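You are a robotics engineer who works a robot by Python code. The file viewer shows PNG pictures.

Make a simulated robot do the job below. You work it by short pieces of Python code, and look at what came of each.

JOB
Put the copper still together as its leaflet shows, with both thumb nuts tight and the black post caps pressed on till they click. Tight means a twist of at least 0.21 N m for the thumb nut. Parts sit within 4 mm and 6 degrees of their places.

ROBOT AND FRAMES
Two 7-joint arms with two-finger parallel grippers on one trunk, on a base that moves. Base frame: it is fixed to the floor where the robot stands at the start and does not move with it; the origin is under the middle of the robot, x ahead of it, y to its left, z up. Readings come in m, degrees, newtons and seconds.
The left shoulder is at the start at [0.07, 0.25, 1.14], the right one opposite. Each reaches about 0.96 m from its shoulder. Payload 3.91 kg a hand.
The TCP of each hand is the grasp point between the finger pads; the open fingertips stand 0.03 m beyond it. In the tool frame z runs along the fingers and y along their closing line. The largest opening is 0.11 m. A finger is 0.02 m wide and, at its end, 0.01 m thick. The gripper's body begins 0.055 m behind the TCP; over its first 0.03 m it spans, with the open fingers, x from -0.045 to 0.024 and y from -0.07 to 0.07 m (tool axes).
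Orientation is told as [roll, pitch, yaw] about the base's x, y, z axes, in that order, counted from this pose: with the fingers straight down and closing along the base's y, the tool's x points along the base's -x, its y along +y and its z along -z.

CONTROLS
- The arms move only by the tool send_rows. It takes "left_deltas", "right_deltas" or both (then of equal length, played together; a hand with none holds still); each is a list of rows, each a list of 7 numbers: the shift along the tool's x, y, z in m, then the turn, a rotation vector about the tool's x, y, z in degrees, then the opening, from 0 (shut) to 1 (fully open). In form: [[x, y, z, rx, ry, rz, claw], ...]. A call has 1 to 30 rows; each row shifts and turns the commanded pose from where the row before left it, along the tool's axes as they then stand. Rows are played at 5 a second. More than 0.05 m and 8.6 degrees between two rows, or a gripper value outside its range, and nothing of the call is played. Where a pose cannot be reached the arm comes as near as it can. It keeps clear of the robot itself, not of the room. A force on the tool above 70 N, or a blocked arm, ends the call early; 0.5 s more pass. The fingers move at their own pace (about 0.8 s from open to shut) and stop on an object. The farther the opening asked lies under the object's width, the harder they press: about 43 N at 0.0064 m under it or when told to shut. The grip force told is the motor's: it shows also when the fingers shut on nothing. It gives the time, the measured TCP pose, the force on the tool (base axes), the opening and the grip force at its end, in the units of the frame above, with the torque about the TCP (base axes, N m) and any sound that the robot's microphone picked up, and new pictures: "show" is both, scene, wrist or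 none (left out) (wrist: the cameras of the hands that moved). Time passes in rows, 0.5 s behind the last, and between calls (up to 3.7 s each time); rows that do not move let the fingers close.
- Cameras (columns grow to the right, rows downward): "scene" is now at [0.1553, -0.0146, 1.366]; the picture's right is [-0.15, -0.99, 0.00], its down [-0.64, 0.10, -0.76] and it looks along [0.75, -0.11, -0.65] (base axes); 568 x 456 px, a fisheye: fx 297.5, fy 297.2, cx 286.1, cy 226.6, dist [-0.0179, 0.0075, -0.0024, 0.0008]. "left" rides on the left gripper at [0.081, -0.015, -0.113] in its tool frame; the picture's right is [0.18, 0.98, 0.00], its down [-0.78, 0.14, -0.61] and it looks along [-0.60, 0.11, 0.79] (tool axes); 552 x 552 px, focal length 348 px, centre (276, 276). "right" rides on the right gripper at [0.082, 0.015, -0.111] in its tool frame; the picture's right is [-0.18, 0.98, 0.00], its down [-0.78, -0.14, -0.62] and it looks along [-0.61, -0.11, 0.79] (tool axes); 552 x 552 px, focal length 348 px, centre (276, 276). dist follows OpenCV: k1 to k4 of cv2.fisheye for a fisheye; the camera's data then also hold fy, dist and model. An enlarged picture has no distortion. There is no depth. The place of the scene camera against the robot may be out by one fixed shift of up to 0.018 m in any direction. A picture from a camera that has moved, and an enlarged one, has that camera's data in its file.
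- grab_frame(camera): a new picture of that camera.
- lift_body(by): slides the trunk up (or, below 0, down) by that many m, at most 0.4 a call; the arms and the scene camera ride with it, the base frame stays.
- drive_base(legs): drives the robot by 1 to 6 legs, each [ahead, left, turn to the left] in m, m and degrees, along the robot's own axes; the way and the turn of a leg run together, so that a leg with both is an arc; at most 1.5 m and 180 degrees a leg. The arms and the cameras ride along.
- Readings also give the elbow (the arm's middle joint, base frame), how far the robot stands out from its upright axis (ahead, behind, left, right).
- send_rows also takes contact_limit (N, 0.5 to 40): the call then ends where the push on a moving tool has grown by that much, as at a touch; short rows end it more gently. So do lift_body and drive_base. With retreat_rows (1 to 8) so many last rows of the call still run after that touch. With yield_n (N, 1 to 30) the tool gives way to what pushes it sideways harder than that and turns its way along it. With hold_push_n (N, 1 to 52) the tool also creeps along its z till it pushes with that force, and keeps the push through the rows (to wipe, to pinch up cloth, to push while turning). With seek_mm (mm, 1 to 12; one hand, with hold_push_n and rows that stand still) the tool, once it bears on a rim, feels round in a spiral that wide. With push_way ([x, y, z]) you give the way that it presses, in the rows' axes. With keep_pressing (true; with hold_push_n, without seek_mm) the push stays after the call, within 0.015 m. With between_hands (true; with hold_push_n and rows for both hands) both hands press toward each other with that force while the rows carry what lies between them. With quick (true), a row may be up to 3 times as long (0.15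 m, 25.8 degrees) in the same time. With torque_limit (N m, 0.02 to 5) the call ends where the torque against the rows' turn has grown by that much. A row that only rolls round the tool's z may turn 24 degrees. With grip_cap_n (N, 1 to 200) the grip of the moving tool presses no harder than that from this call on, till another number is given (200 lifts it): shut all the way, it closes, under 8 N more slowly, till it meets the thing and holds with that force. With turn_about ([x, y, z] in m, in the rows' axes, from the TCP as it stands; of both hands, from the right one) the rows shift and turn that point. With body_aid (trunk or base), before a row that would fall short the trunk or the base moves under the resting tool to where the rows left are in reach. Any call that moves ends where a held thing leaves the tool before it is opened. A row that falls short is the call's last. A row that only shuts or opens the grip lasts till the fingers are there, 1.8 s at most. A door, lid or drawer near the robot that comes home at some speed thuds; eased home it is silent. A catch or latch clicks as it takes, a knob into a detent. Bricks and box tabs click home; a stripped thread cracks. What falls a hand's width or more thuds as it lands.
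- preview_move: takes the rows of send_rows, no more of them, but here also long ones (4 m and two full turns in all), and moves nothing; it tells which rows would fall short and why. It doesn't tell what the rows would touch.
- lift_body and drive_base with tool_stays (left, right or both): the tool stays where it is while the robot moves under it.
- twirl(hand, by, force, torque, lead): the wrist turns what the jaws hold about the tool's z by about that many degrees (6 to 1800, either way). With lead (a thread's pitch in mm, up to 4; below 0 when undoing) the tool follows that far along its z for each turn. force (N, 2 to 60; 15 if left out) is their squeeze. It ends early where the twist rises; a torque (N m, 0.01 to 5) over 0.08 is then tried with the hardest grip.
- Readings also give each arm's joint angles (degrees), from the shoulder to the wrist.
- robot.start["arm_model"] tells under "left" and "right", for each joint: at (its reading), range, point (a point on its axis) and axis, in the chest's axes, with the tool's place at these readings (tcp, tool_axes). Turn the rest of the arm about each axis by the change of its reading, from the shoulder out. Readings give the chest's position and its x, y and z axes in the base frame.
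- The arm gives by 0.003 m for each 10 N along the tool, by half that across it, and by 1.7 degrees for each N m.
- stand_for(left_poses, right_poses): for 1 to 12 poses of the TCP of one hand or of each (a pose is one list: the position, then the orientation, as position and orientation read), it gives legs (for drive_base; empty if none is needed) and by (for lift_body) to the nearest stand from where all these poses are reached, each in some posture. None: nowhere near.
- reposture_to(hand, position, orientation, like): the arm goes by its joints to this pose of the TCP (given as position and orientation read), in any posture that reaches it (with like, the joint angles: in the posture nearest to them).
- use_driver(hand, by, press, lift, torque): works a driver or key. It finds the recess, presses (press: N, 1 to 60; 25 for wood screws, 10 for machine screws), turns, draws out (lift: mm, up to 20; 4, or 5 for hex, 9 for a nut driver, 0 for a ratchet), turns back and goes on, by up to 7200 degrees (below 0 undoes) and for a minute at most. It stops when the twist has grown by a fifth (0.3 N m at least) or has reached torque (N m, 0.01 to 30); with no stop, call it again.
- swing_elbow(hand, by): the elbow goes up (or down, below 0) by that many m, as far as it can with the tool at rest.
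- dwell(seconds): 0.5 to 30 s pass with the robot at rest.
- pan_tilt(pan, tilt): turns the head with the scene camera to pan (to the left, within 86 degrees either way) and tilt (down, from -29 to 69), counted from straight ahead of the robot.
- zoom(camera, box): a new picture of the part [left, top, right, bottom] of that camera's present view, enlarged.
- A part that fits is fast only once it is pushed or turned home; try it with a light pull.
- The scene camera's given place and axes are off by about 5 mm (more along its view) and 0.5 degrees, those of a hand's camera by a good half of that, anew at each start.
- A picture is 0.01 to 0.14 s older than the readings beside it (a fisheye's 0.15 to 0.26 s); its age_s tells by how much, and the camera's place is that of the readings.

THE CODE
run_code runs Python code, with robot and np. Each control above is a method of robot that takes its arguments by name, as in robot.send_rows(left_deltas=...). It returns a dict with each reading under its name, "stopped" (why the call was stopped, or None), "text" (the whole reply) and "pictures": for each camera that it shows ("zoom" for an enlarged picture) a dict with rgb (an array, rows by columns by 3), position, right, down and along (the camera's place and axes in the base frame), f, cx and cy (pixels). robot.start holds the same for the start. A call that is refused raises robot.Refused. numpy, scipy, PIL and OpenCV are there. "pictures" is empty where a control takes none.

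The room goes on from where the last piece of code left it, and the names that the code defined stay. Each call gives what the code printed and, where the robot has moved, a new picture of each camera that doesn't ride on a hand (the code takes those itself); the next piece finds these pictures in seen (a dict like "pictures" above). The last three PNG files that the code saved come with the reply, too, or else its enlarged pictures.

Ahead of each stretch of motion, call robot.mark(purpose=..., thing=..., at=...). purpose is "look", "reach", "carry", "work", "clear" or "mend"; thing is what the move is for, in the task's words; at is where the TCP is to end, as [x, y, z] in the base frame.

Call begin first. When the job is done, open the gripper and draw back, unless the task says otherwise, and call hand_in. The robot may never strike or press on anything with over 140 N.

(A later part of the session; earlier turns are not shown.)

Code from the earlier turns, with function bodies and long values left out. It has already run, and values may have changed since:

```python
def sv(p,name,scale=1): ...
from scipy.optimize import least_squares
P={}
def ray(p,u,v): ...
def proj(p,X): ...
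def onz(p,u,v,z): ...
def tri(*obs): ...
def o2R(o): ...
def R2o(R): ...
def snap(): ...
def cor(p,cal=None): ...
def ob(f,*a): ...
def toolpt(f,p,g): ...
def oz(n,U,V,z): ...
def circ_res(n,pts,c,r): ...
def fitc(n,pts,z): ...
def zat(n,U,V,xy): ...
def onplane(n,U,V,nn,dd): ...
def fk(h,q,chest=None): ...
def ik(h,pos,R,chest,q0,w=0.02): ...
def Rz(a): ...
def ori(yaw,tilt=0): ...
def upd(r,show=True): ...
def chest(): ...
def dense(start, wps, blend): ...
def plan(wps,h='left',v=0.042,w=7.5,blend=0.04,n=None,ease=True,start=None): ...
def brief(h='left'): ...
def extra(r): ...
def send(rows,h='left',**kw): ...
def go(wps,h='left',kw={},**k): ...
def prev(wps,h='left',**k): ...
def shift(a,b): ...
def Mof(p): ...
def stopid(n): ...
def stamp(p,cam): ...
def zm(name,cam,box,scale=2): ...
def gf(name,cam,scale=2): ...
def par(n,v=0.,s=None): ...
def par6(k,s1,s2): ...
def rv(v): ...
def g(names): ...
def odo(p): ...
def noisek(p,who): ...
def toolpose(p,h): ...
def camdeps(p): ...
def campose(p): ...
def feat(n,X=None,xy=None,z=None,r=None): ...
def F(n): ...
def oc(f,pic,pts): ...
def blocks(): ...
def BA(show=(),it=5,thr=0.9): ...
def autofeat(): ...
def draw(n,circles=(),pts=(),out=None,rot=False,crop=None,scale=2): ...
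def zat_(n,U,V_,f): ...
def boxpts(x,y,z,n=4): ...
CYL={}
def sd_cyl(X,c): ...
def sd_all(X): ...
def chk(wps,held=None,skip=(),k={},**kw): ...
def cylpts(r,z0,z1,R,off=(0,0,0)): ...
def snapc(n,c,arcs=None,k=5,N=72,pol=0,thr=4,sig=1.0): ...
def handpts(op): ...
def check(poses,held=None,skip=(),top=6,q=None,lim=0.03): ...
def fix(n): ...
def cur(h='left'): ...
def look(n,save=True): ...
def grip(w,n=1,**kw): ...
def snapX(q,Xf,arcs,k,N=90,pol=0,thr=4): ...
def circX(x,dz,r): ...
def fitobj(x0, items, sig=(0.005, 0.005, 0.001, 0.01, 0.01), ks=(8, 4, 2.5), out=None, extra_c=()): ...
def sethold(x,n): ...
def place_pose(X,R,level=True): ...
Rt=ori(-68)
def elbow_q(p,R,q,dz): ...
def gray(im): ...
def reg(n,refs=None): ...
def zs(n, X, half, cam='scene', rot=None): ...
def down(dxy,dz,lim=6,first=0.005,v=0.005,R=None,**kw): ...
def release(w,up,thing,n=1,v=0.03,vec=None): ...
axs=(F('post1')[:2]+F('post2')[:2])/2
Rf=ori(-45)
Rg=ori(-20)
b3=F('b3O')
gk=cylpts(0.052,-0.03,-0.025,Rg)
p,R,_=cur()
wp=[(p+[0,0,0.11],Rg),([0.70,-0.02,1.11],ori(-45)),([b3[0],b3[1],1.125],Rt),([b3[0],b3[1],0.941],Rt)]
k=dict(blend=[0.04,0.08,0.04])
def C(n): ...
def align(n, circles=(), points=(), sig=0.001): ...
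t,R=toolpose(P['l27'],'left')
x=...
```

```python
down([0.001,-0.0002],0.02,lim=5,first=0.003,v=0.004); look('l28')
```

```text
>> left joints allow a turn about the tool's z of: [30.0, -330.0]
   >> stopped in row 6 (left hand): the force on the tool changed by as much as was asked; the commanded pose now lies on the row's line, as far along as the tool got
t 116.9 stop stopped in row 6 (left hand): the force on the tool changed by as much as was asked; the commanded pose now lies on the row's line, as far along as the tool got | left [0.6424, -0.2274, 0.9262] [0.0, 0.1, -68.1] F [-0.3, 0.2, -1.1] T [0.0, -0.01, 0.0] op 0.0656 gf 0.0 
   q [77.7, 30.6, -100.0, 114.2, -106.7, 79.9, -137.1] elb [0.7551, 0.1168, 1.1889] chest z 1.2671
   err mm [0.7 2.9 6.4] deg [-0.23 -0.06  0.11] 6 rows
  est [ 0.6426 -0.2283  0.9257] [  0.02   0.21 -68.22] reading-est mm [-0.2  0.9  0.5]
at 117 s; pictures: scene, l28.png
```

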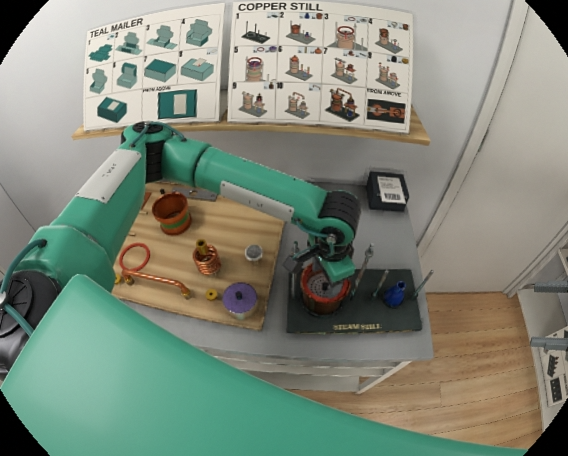

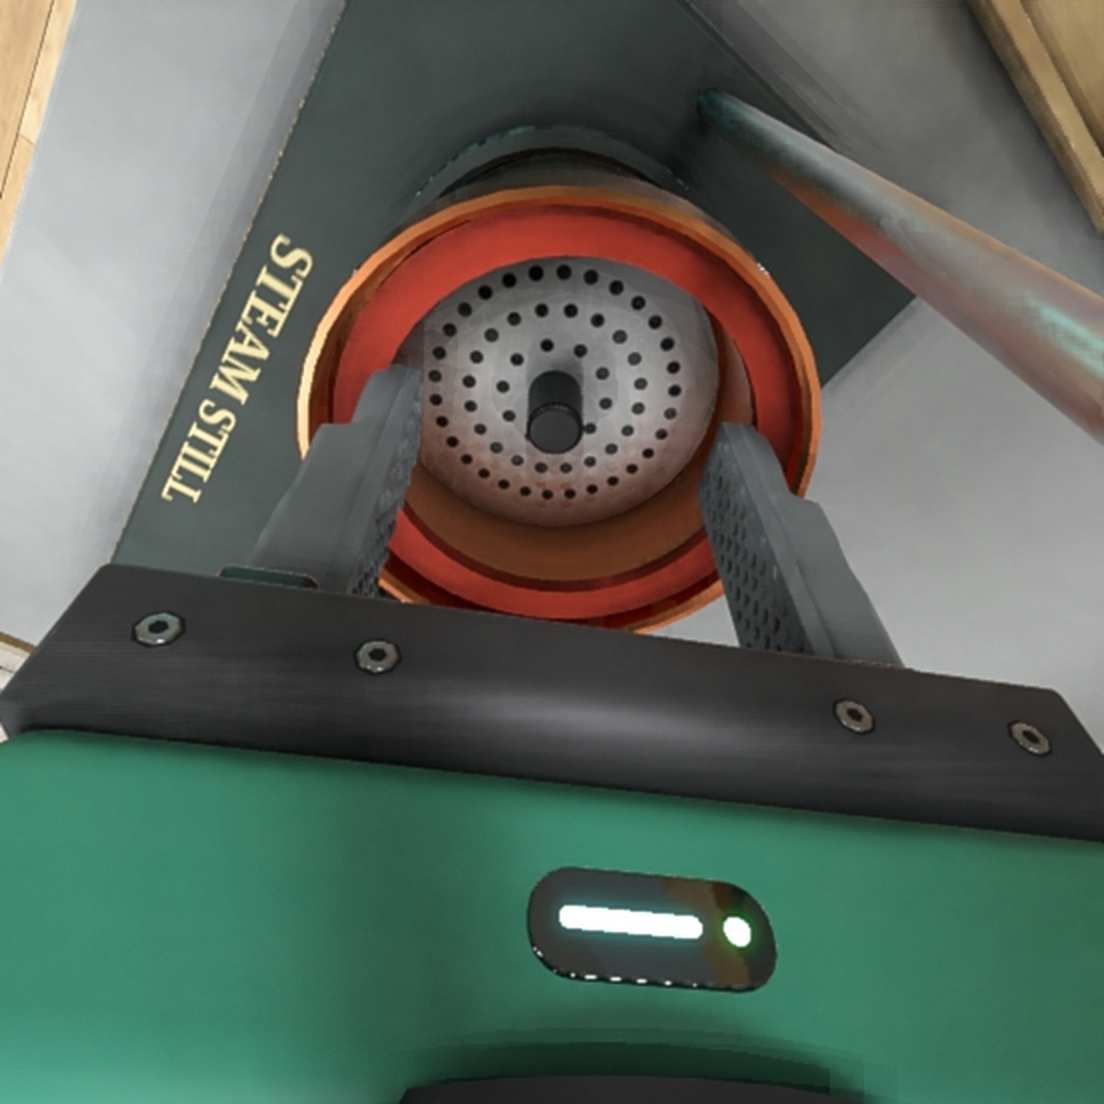

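```python
release(0.05,0.055,'red gasket'); look('l29')
p,R,_=cur(); fu=F('funnel'); Ru=ori(-40)
wp=[([p[0],p[1],1.11],Rt,0.05),([fu[0],fu[1],1.09],ori(-48),0.06),([fu[0],fu[1],0.905],Ru,0.06)]
k=dict(blend=[0.035,0.06]); chk(wp+[([fu[0],fu[1],0.872],Ru,0.06)],skip=[('finger','funnel')],k=dict(blend=[0.035,0.06,0.001]))
robot.mark(purpose='reach',thing='white funnel',at=[fu[0],fu[1],0.872])
go(wp,**k); look('l30'); zs('r30',fu-[0,0,0.01],40,'right')
```

```text
>> left joints allow a turn about the tool's z of: [30.0, -320.0]
t 119.0 stop None | left [0.6431, -0.2263, 0.9793] [-0.1, 0.0, -68.1] F [-1.1, 1.2, -0.1] T [-0.01, 0.03, 0.03] op 0.0495 gf 0.0 
   q [82.0, 31.5, -96.5, 116.9, -101.1, 83.7, -136.8] elb [0.7544, 0.126, 1.2169] chest z 1.2672
  est [ 0.644  -0.2277  0.9789] [  0.02   0.11 -68.2 ] reading-est mm [-0.9  1.4  0.4]
  clear: [(('body', 'rod2'), 23, 0), (('finger', 'rod1'), 26, 5)] ik err 0.0 q [  72.   55.  -99.  110. -109.   71. -136.] elb [0.7  0.28 1.19]
   15 rows: every row is in reach
   >> left joints allow a turn about the tool's z of: [40.0, -310.0]
t 122.1 stop None | left [0.7549, -0.0619, 0.907] [0.0, 0.0, -40.0] F [-1.0, -0.2, 0.0] T [0.03, -0.04, -0.02] op 0.0595 gf 0.1 
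   q [74.2, 56.3, -97.7, 113.5, -106.9, 74.7, -135.0] elb [0.7035, 0.2936, 1.2012] chest z 1.2684
   err mm [-3.9 -1.   2. ] deg [ 0.  0. -0.] 14 rows
  est [ 0.7557 -0.0627  0.904 ] [  0.03   0.07 -40.13] reading-est mm [-0.8  0.8  3. ]
  reg r30 (np.int64(22), 'r9', array([-0.011 ,  0.2873], dtype=float32))
at 122 s; pictures: scene, l29.png, l30.png, r30.png
```

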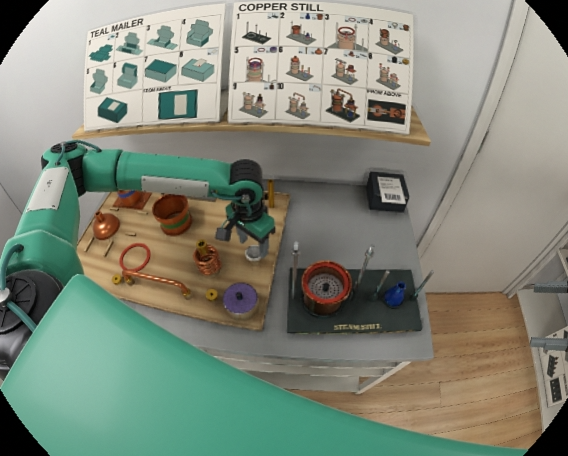

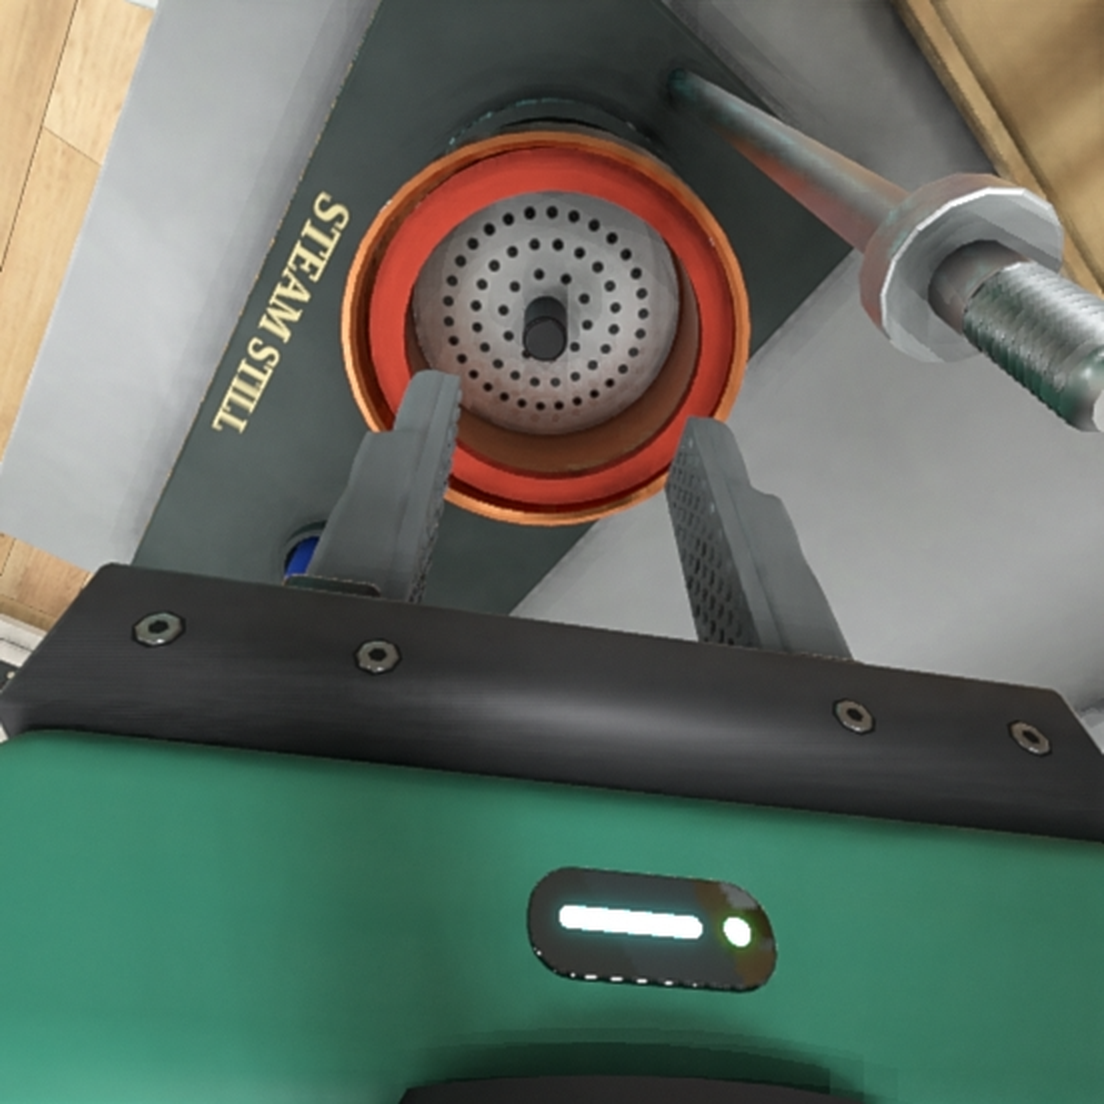

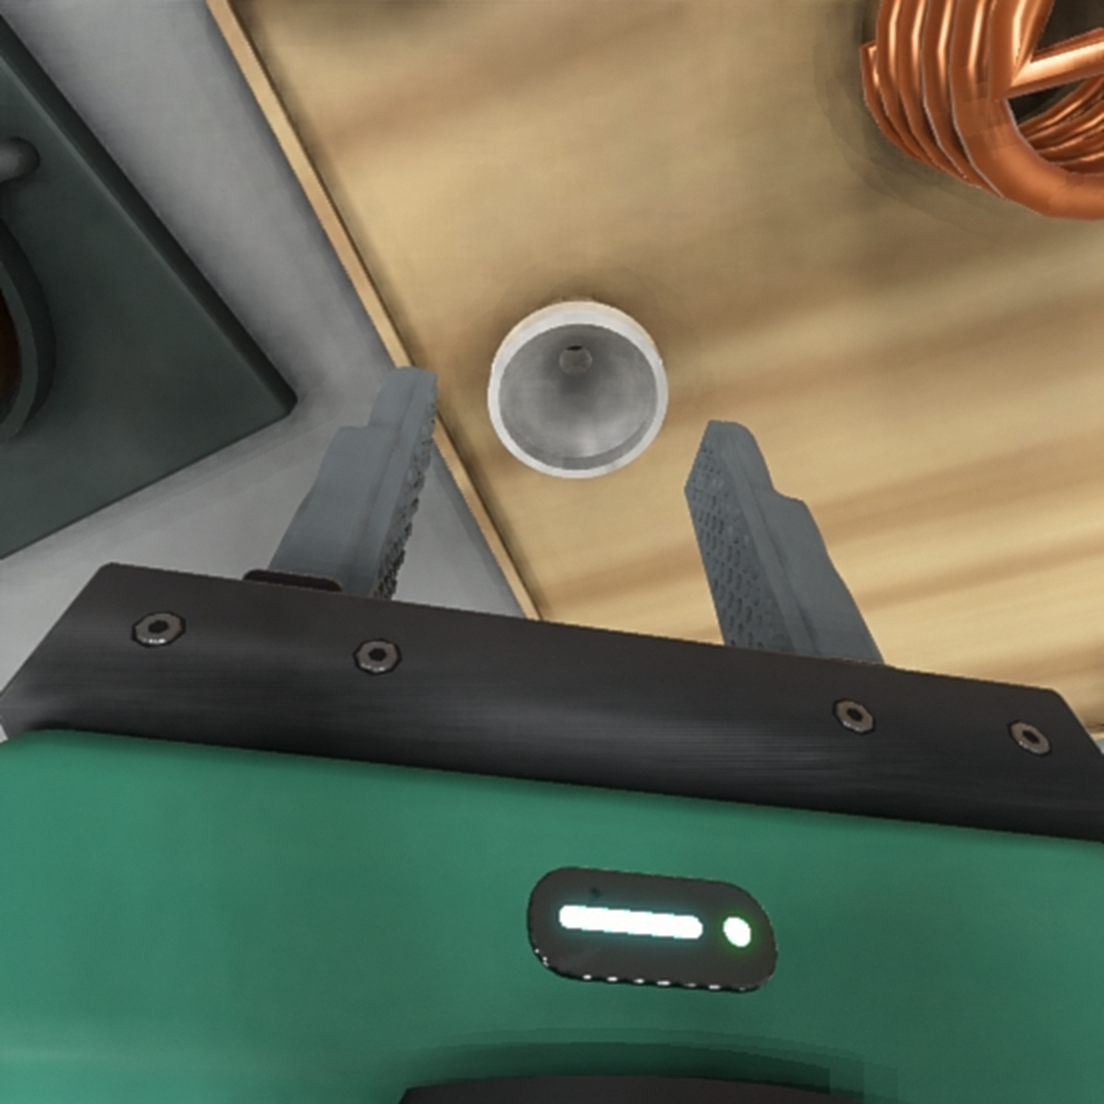

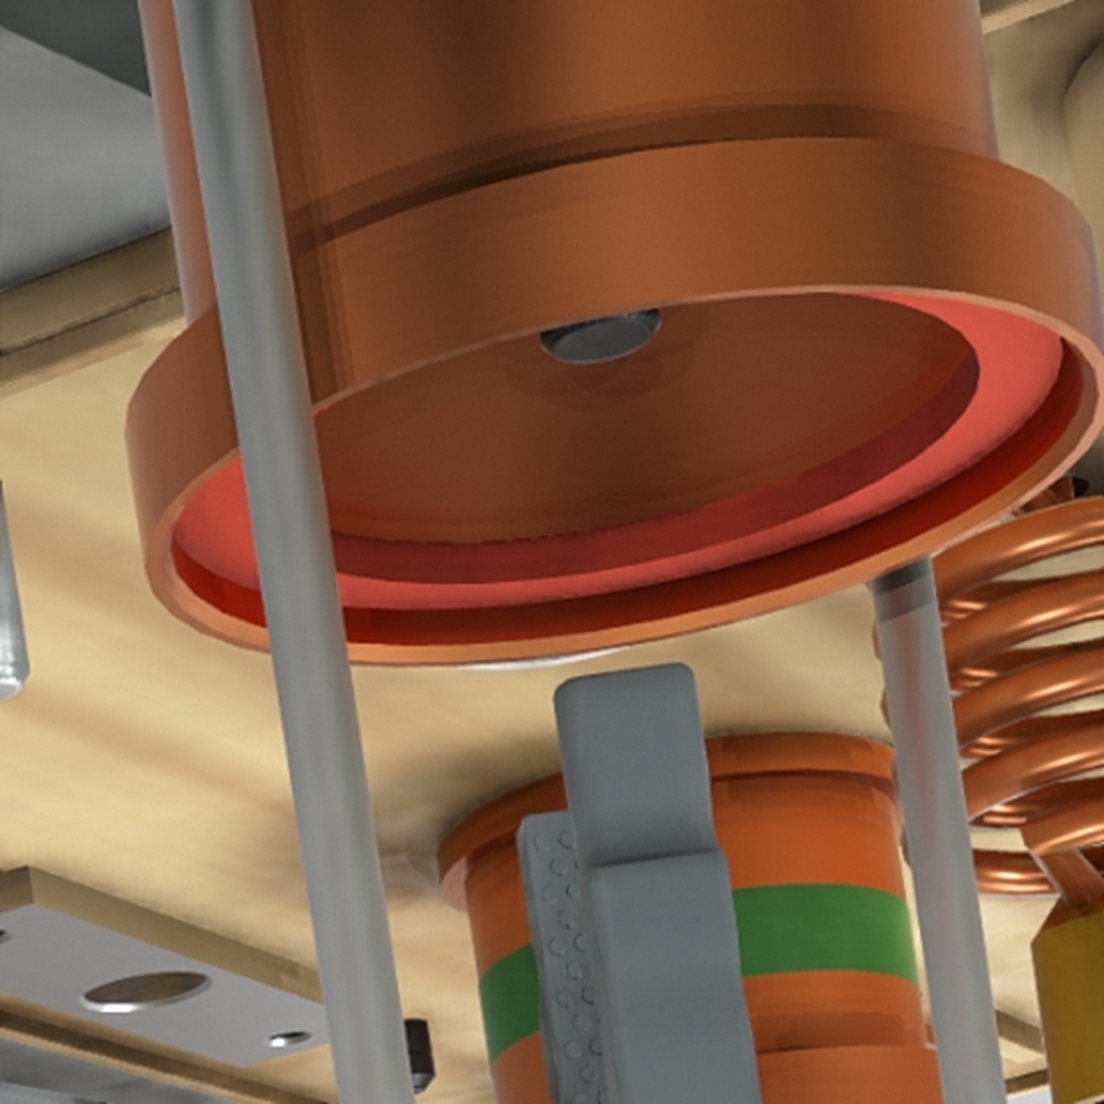

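```python
def seen_at(n,U,V_,z): X=oz(n,U,V_,z); print('  seen',X,'from tcp mm',((X-cur()[0])*1e3).round(1)); return X
x=fitobj(fu,[('l30',0,0.0205,[(488,392),(668,395),(578,478),(515,452),(642,452)],'pts')],sig=(.004,.004,.001,.003,.003)); p,R,_=cur(); print(x[:2]-p[:2])
go([([x[0],x[1],0.892],R),([x[0],x[1],0.872],R)],v=0.012,blend=0.003)
send([[0,0,0,0,0,0,0]],grip_cap_n=15); del CYL['funnel']
f2=oz('l17',562,319,0.8825); print('flask neck',f2,axs)
p,R,_=cur()
wp=[(p+[0,0,0.07],R),([0.76,-0.15,1.04],R),([0.73,-0.38,1.04],Rf),([*f2[:2],1.02],Rf),([*f2[:2],0.953],Rf)]
k=dict(blend=[0.03,0.06,0.06,0.03]); fn=cylpts(0.021,-0.063,-0.018,Ru); chk(wp+[([*f2[:2],0.925],Rf,0.05)],fn,skip=[('held','board'),('held','flask')],k=dict(blend=[0.03,0.06,0.06,0.03,0.001])); look('l31')
```

```text
fit [ 0.7604 -0.0614  0.8546] tilt [ 0. -0.] sd [1.4 0.9 2.1] [0.2 0.2] n [5] rms 3.34
[0.0047 0.0013]
   >> left joints allow a turn about the tool's z of: [40.0, -340.0]
t 123.4 stop None | left [0.7613, -0.0604, 0.8745] [0.1, 0.1, -40.2] F [0.5, 0.8, -0.1] T [-0.02, -0.03, 0.01] op 0.0595 gf 0.1 
   q [71.4, 55.0, -98.6, 110.1, -109.1, 71.8, -136.1] elb [0.7009, 0.2848, 1.1895] chest z 1.2684
   err mm [0.9 1.  2.5] deg [ 0.07 -0.02 -0.07] 5 rows
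   >> left joints allow a turn about the tool's z of: [40.0, -340.0]
t 124.9 stop None | left [0.7614, -0.0605, 0.875] [0.0, -0.3, -40.0] F [0.9, 0.2, 1.6] T [0.01, -0.03, 0.0] op 0.0453 gf 12.5 
   q [71.4, 55.1, -98.5, 110.3, -109.4, 71.6, -136.0] elb [0.7026, 0.2847, 1.1875] chest z 1.2684
flask neck [ 0.6307 -0.4163  0.8825] [ 0.6298 -0.4168]
  clear: [(('finger', 'flask'), 11, 17), (('finger', 'post2'), 22, 17), (('finger', 'post1'), 23, 17)] ik err 0.0 q [  77.    4.  -97.   84. -102.   81. -119.] elb [ 0.72 -0.06  1.18]
   18 rows: every row is in reach
  est [ 0.7632 -0.062   0.8746] [ -0.08  -0.26 -40.06] reading-est mm [-1.8  1.5  0.4]
at 125 s; pictures: scene, l30.png, l31.png
```

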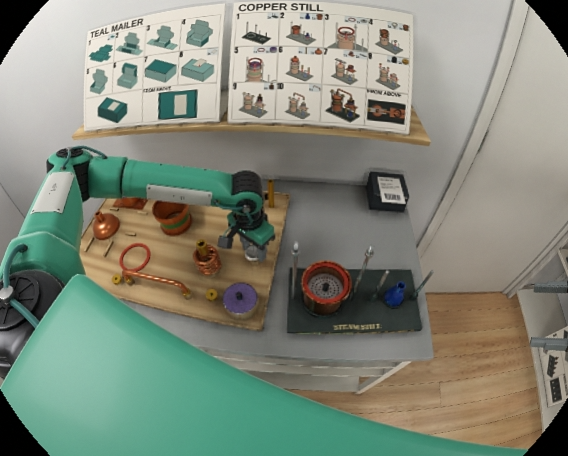

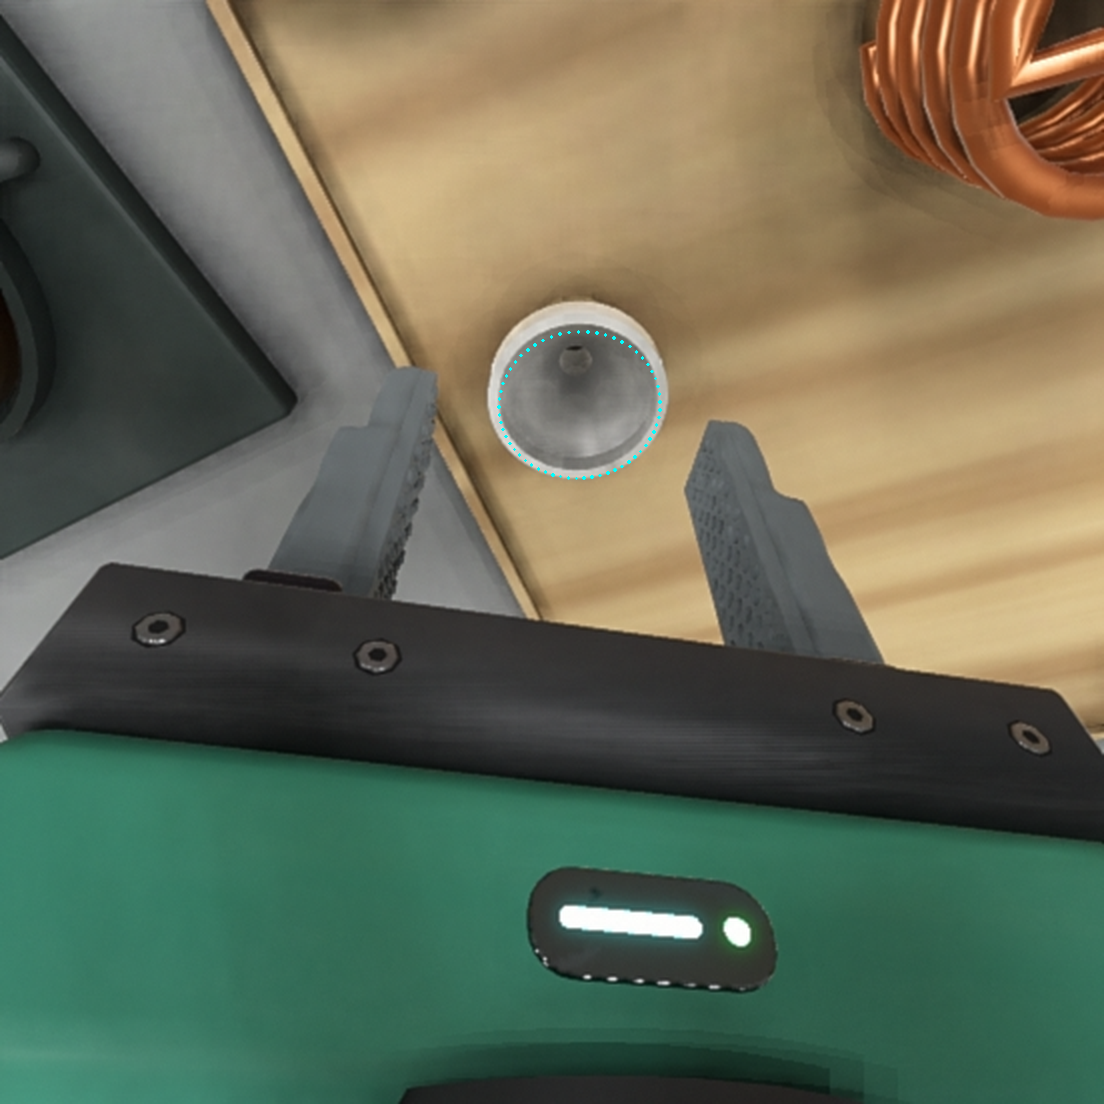

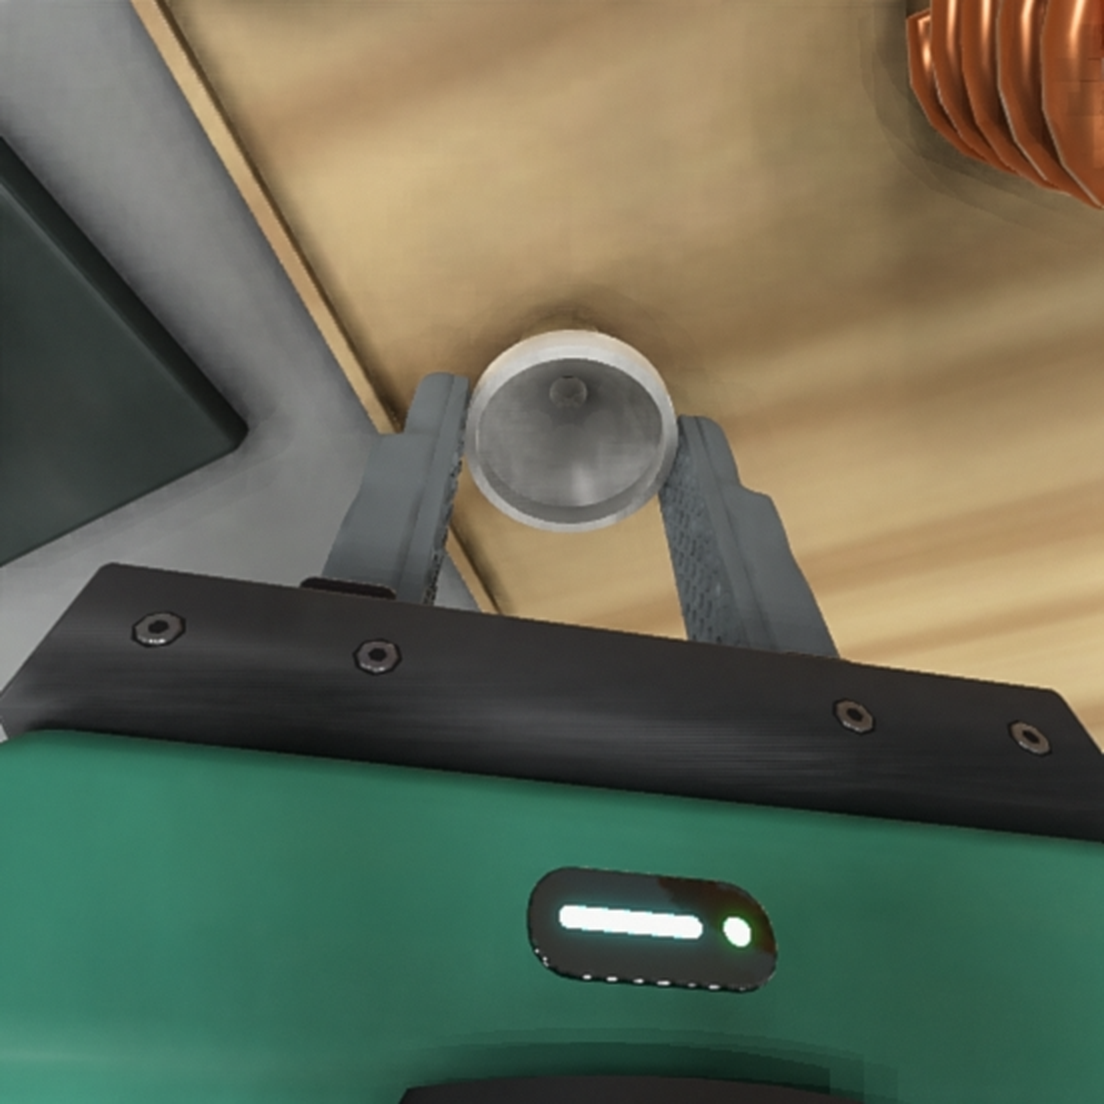

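```python
x=fitobj(fu,[('l31',0,0.0228,[(467,430),(678,432),(572,532),(500,503),(645,503)],'pts'),('l31',0,0.0203,[(572,358),(572,523),(480,430)],'pts')],sig=(.004,.004,.001,.003,.003)); sethold(x,'l31')
tq,_=place_pose([*f2[:2],0.934],Rf,False); print(tq)
p,R,_=cur()
wp=[(p+[0,0,0.07],R),([0.76,-0.15,1.04],R),([0.73,-0.38,1.04],Rf),([*tq[:2],1.02],Rf),(tq,Rf)]
robot.mark(purpose='carry',thing='white funnel',at=[*tq[:2],0.928])
go(wp,**k); look('l32'); zs('s32',[*axs,0.9],40); zs('r32',[*axs,0.9],55,'right')
```

```text
fit [ 0.7616 -0.0601  0.8538] tilt [-0.   -0.01] sd [0.5 0.4 0.8] [0.2 0.2] n [5, 3] rms 0.57
  held mm [ 2.6  0.4 20.8] axis [-0.0044 -0.0015 -1.    ]
[ 0.6322 -0.4184  0.9548]
   >> left joints allow a turn about the tool's z of: [50.0, -310.0]
t 128.6 stop None | left [0.6316, -0.419, 0.9542] [0.0, 0.0, -44.8] F [-0.2, 0.0, -0.6] T [-0.04, -0.03, 0.03] op 0.0453 gf 12.3 
   q [80.2, 4.2, -95.8, 85.9, -99.5, 82.7, -117.1] elb [0.7228, -0.0624, 1.1952] chest z 1.2647
   err mm [-0.6 -0.6 -0.6] deg [0.  0.  0.2] 16 rows
  est [ 0.6317 -0.4213  0.9513] [ -0.1    0.04 -45.03] reading-est mm [-0.1  2.3  2.9]
  reg s32 (np.int64(11), 's9', array([ 2.0588, -6.0814], dtype=float32))
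  reg r32 (np.int64(13), 'r5a', array([-0.3639, -0.2776], dtype=float32))
at 129 s; pictures: scene, l32.png, s32.png, r32.png
```

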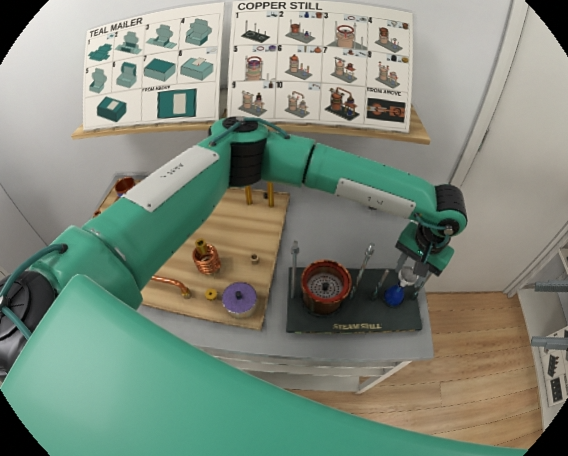

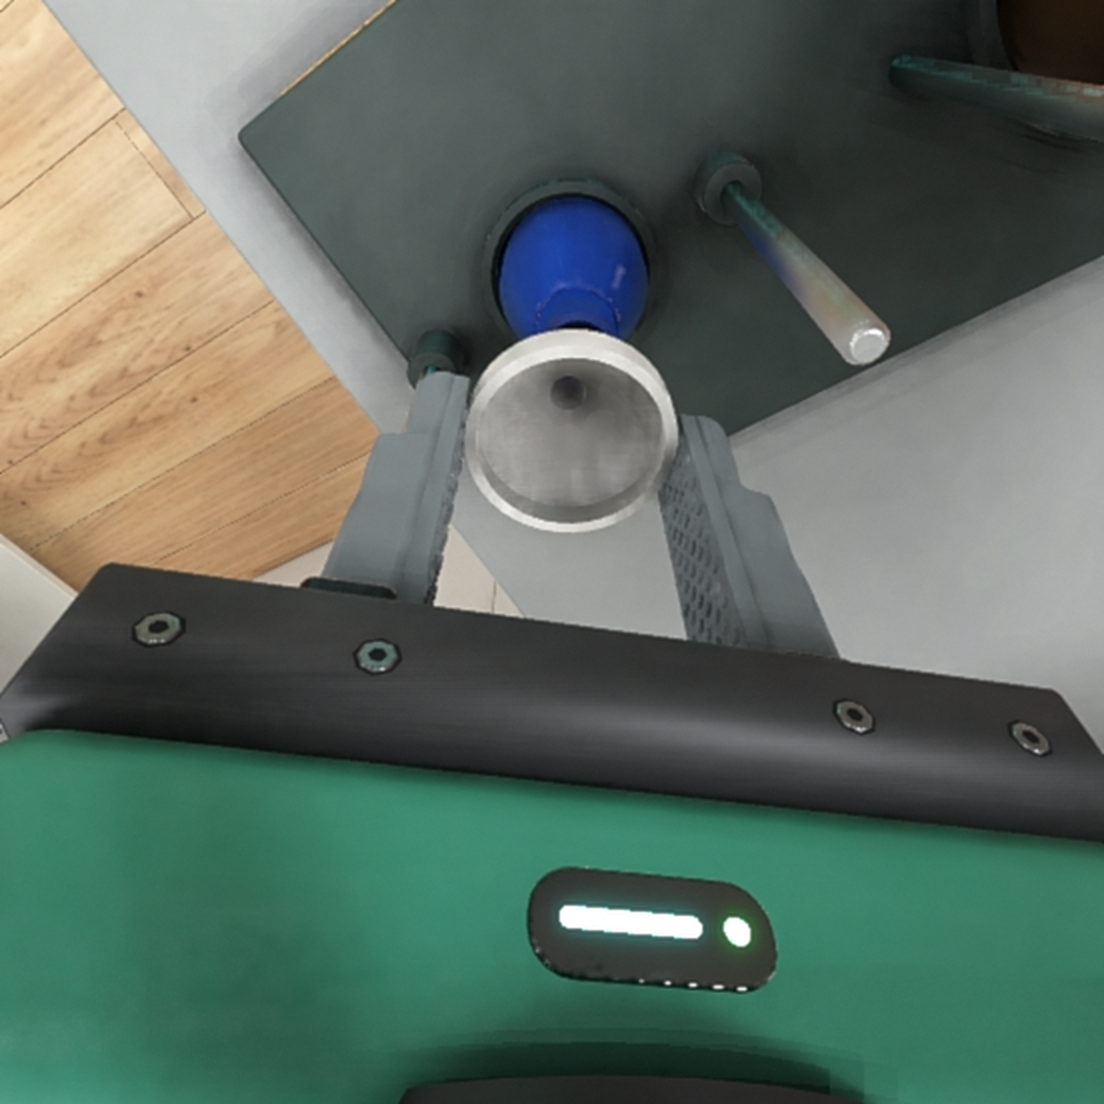

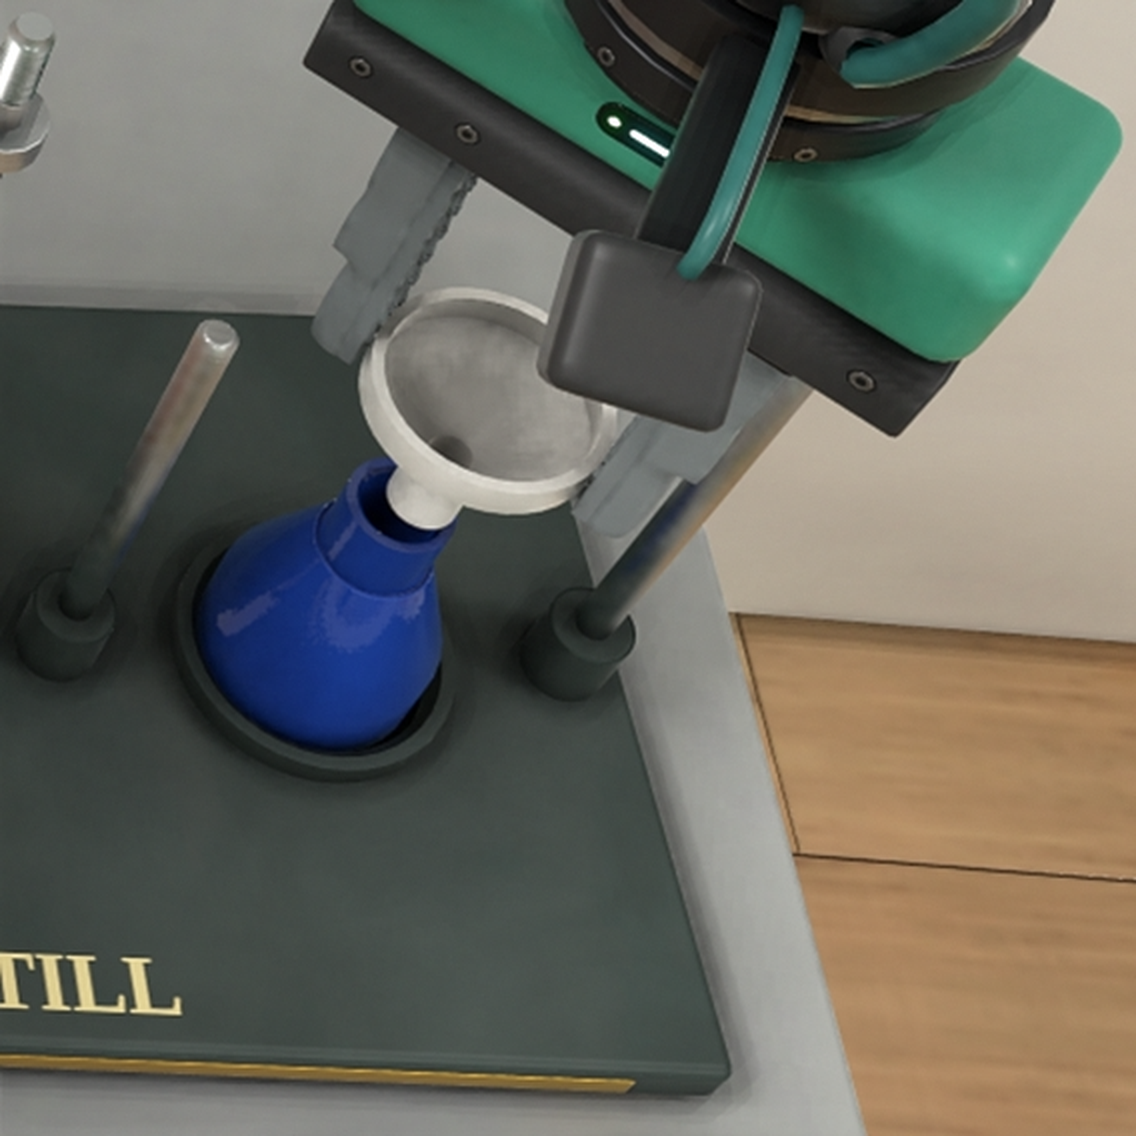

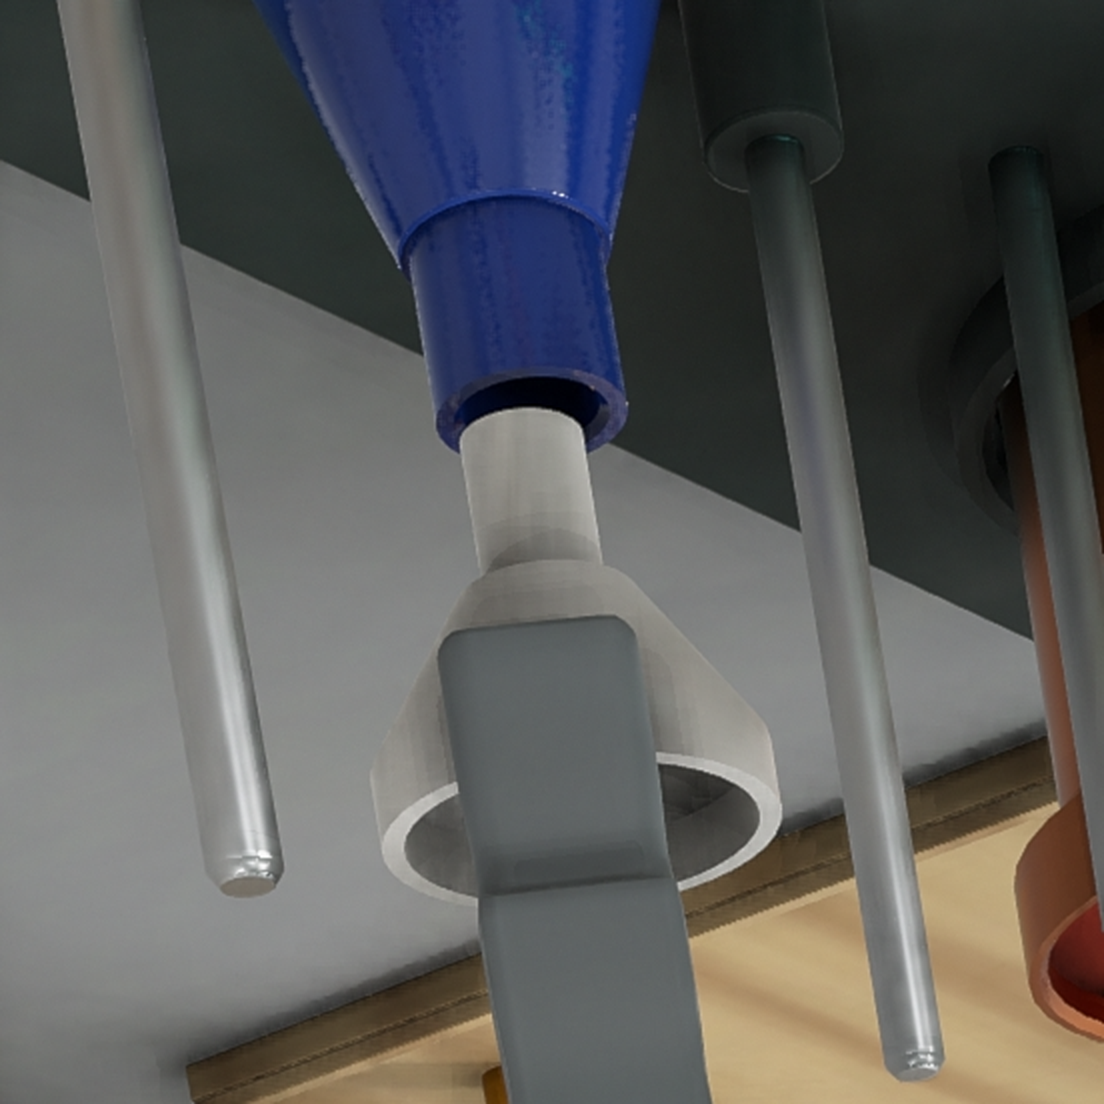

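```python
def T(*a):
    X,e=tri(*[(C(a[i]),a[i+1]/2,a[i+2]/2) for i in range(0,len(a),3)]); print('  tri',X,(e*1e3).round(1)); return X
align('s32',points=[('post1',216,335),('rod2',33,27)]); align('r32',points=[('post1',915,1072),('post2',249,885)])
st=T('r32',522,437,'s32',423,500); nk=T('r32',532,415,'s32',401,504); print((nk-st)*1e3)
d=(nk-st)[:2]-[0.0002,0.0007]
down(d,0.028,lim=3,first=0.002,v=0.004); zs('r33',[*axs,0.9],55,'right')
```

```text
align s32 [-0.9 -0.3 -0.8] rms 1.17
  align r32 [-0.3 -0.2 -0.1] rms 0.42
  tri [ 0.6287 -0.4195  0.8881] [0. 0.]
  tri [ 0.6297 -0.4164  0.8844] [0.1 0.1]
[ 0.9846  3.1544 -3.7022]
   >> left joints allow a turn about the tool's z of: [50.0, -310.0]
   >> stopped in row 8 (left hand): the force on the tool changed by as much as was asked; the commanded pose now lies on the row's line, as far along as the tool got
t 130.7 stop stopped in row 8 (left hand): the force on the tool changed by as much as was asked; the commanded pose now lies on the row's line, as far along as the tool got | left [0.632, -0.4173, 0.9318] [0.0, 0.0, -44.8] F [0.2, -0.2, -0.1] T [0.02, 0.01, -0.03] op 0.0453 gf 11.9 
   q [78.7, 4.4, -97.1, 85.3, -100.9, 81.2, -117.4] elb [0.7191, -0.0601, 1.1865] chest z 1.2647
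   err mm [-0.4  1.5  8.5] deg [ 0.04 -0.1   0.23] 8 rows
  reg r33 (np.int64(10), 'r5a', array([ 0.4161, -0.2642], dtype=float32))
at 131 s; pictures: scene, r33.png
```

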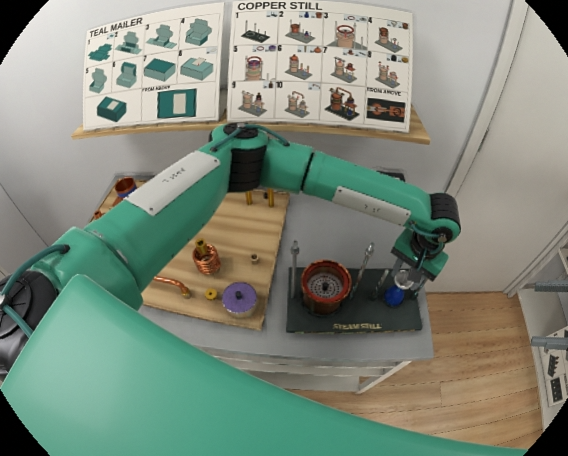

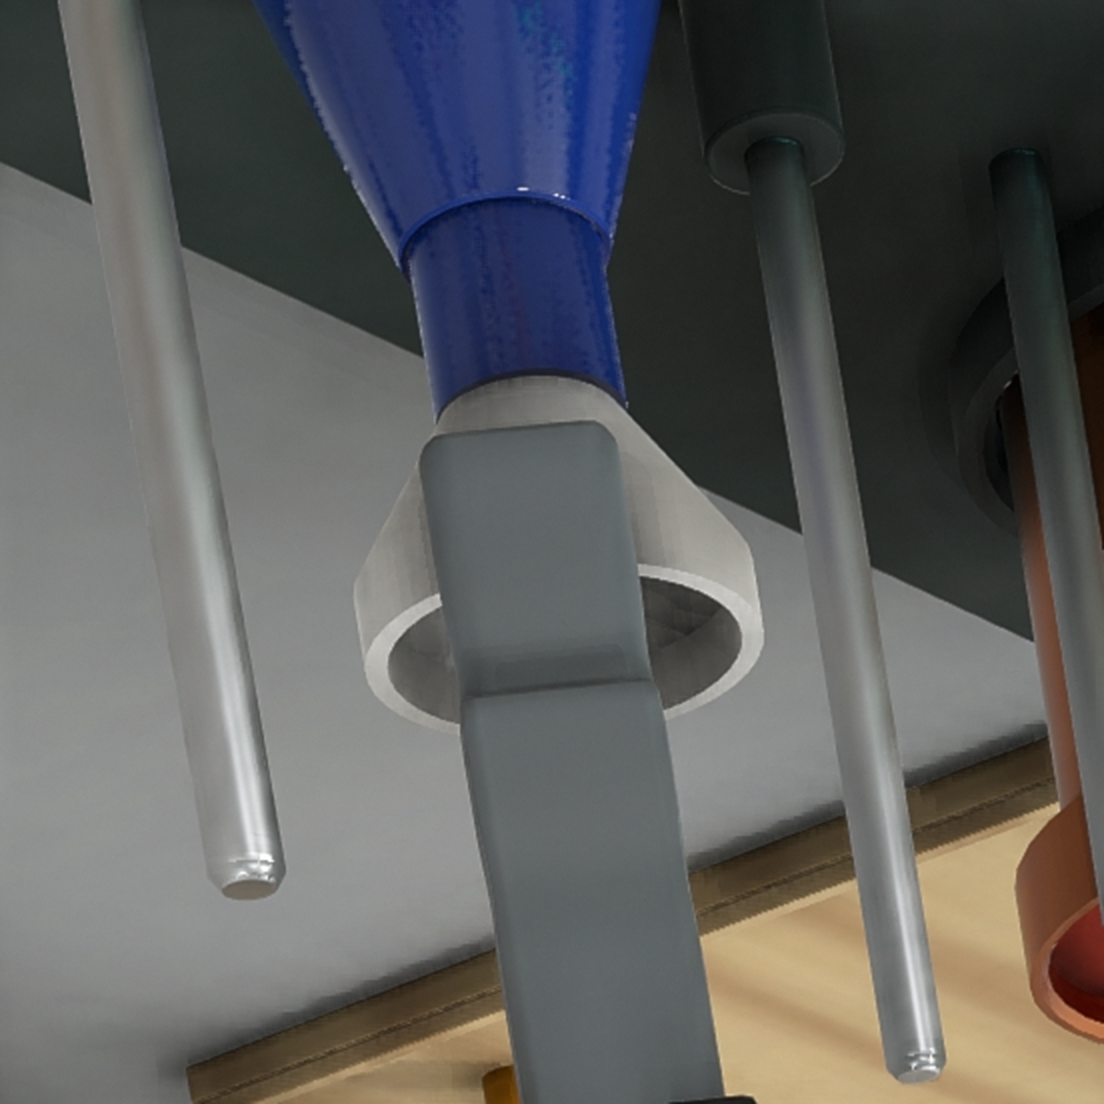

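```python
release(0.058,0.06,'white funnel'); look('l34'); CYL['flask']=(*axs,0.024,0.814,0.911)
p,R,_=cur(); c=F('colO'); print(c); Rc=ori(-8)
wp=[([p[0]+0.02,p[1],1.10],Rf,0.058),([0.76,-0.15,1.08],ori(-30),0.05),([0.83,0.18,1.0],ori(-8,6),0.04),([c[0]-0.012,c[1],0.928],ori(-8,10),0.04)]
wp2=[([c[0]-0.005,c[1],0.90],ori(-8,7)),([c[0],c[1],0.882],Rc)]
k=dict(blend=[0.04,0.1,0.05]); chk(wp+wp2,skip=[('finger','column')],k=dict(blend=[0.04,0.1,0.05,0.002,0.002]))
robot.mark(purpose='reach',thing='column with green band',at=[c[0],c[1],0.882])
go(wp,**k); look('l35'); draw('l35',['colO','colBot'])
```

```text
>> left joints allow a turn about the tool's z of: [50.0, -300.0]
t 132.4 stop None | left [0.6305, -0.415, 0.9906] [0.1, 0.0, -44.8] F [0.5, 0.7, 0.4] T [-0.01, -0.01, 0.01] op 0.0583 gf 0.1 
   q [83.1, 5.1, -93.8, 88.1, -96.9, 85.3, -116.4] elb [0.7293, -0.0567, 1.2157] chest z 1.2647
  est [ 0.6332 -0.4142  0.9892] [  0.03   0.03 -44.86] reading-est mm [-2.7 -0.8  1.4]
[0.9016 0.1958 0.8888 0.0552]
  clear: [(('wrist', 'shelf'), 10, 22), (('forearm', 'shelf'), 20, 22)] ik err 0.0 q [  73.   75.  -98.   87.  -94.   65. -149.] elb [0.63 0.39 1.23]
   23 rows: every row is in reach
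   >> left joints allow a turn about the tool's z of: [30.0, -310.0]
t 137.8 stop None | left [0.8872, 0.1929, 0.9312] [-0.1, -9.9, -8.0] F [-0.1, -0.3, -1.1] T [0.03, 0.02, 0.0] op 0.0406 gf 0.0 
   q [70.4, 82.5, -90.5, 100.2, -102.7, 62.9, -141.7] elb [0.5839, 0.4242, 1.2409] chest z 1.2668
   err mm [-2.4 -2.9  3.2] deg [-0.08  0.11 -0.02] 22 rows
  est [0.8878 0.192  0.9287] [-0.19 -9.83 -7.98] reading-est mm [-0.6  0.9  2.5]
at 138 s; pictures: scene, l34.png, l35.png
```

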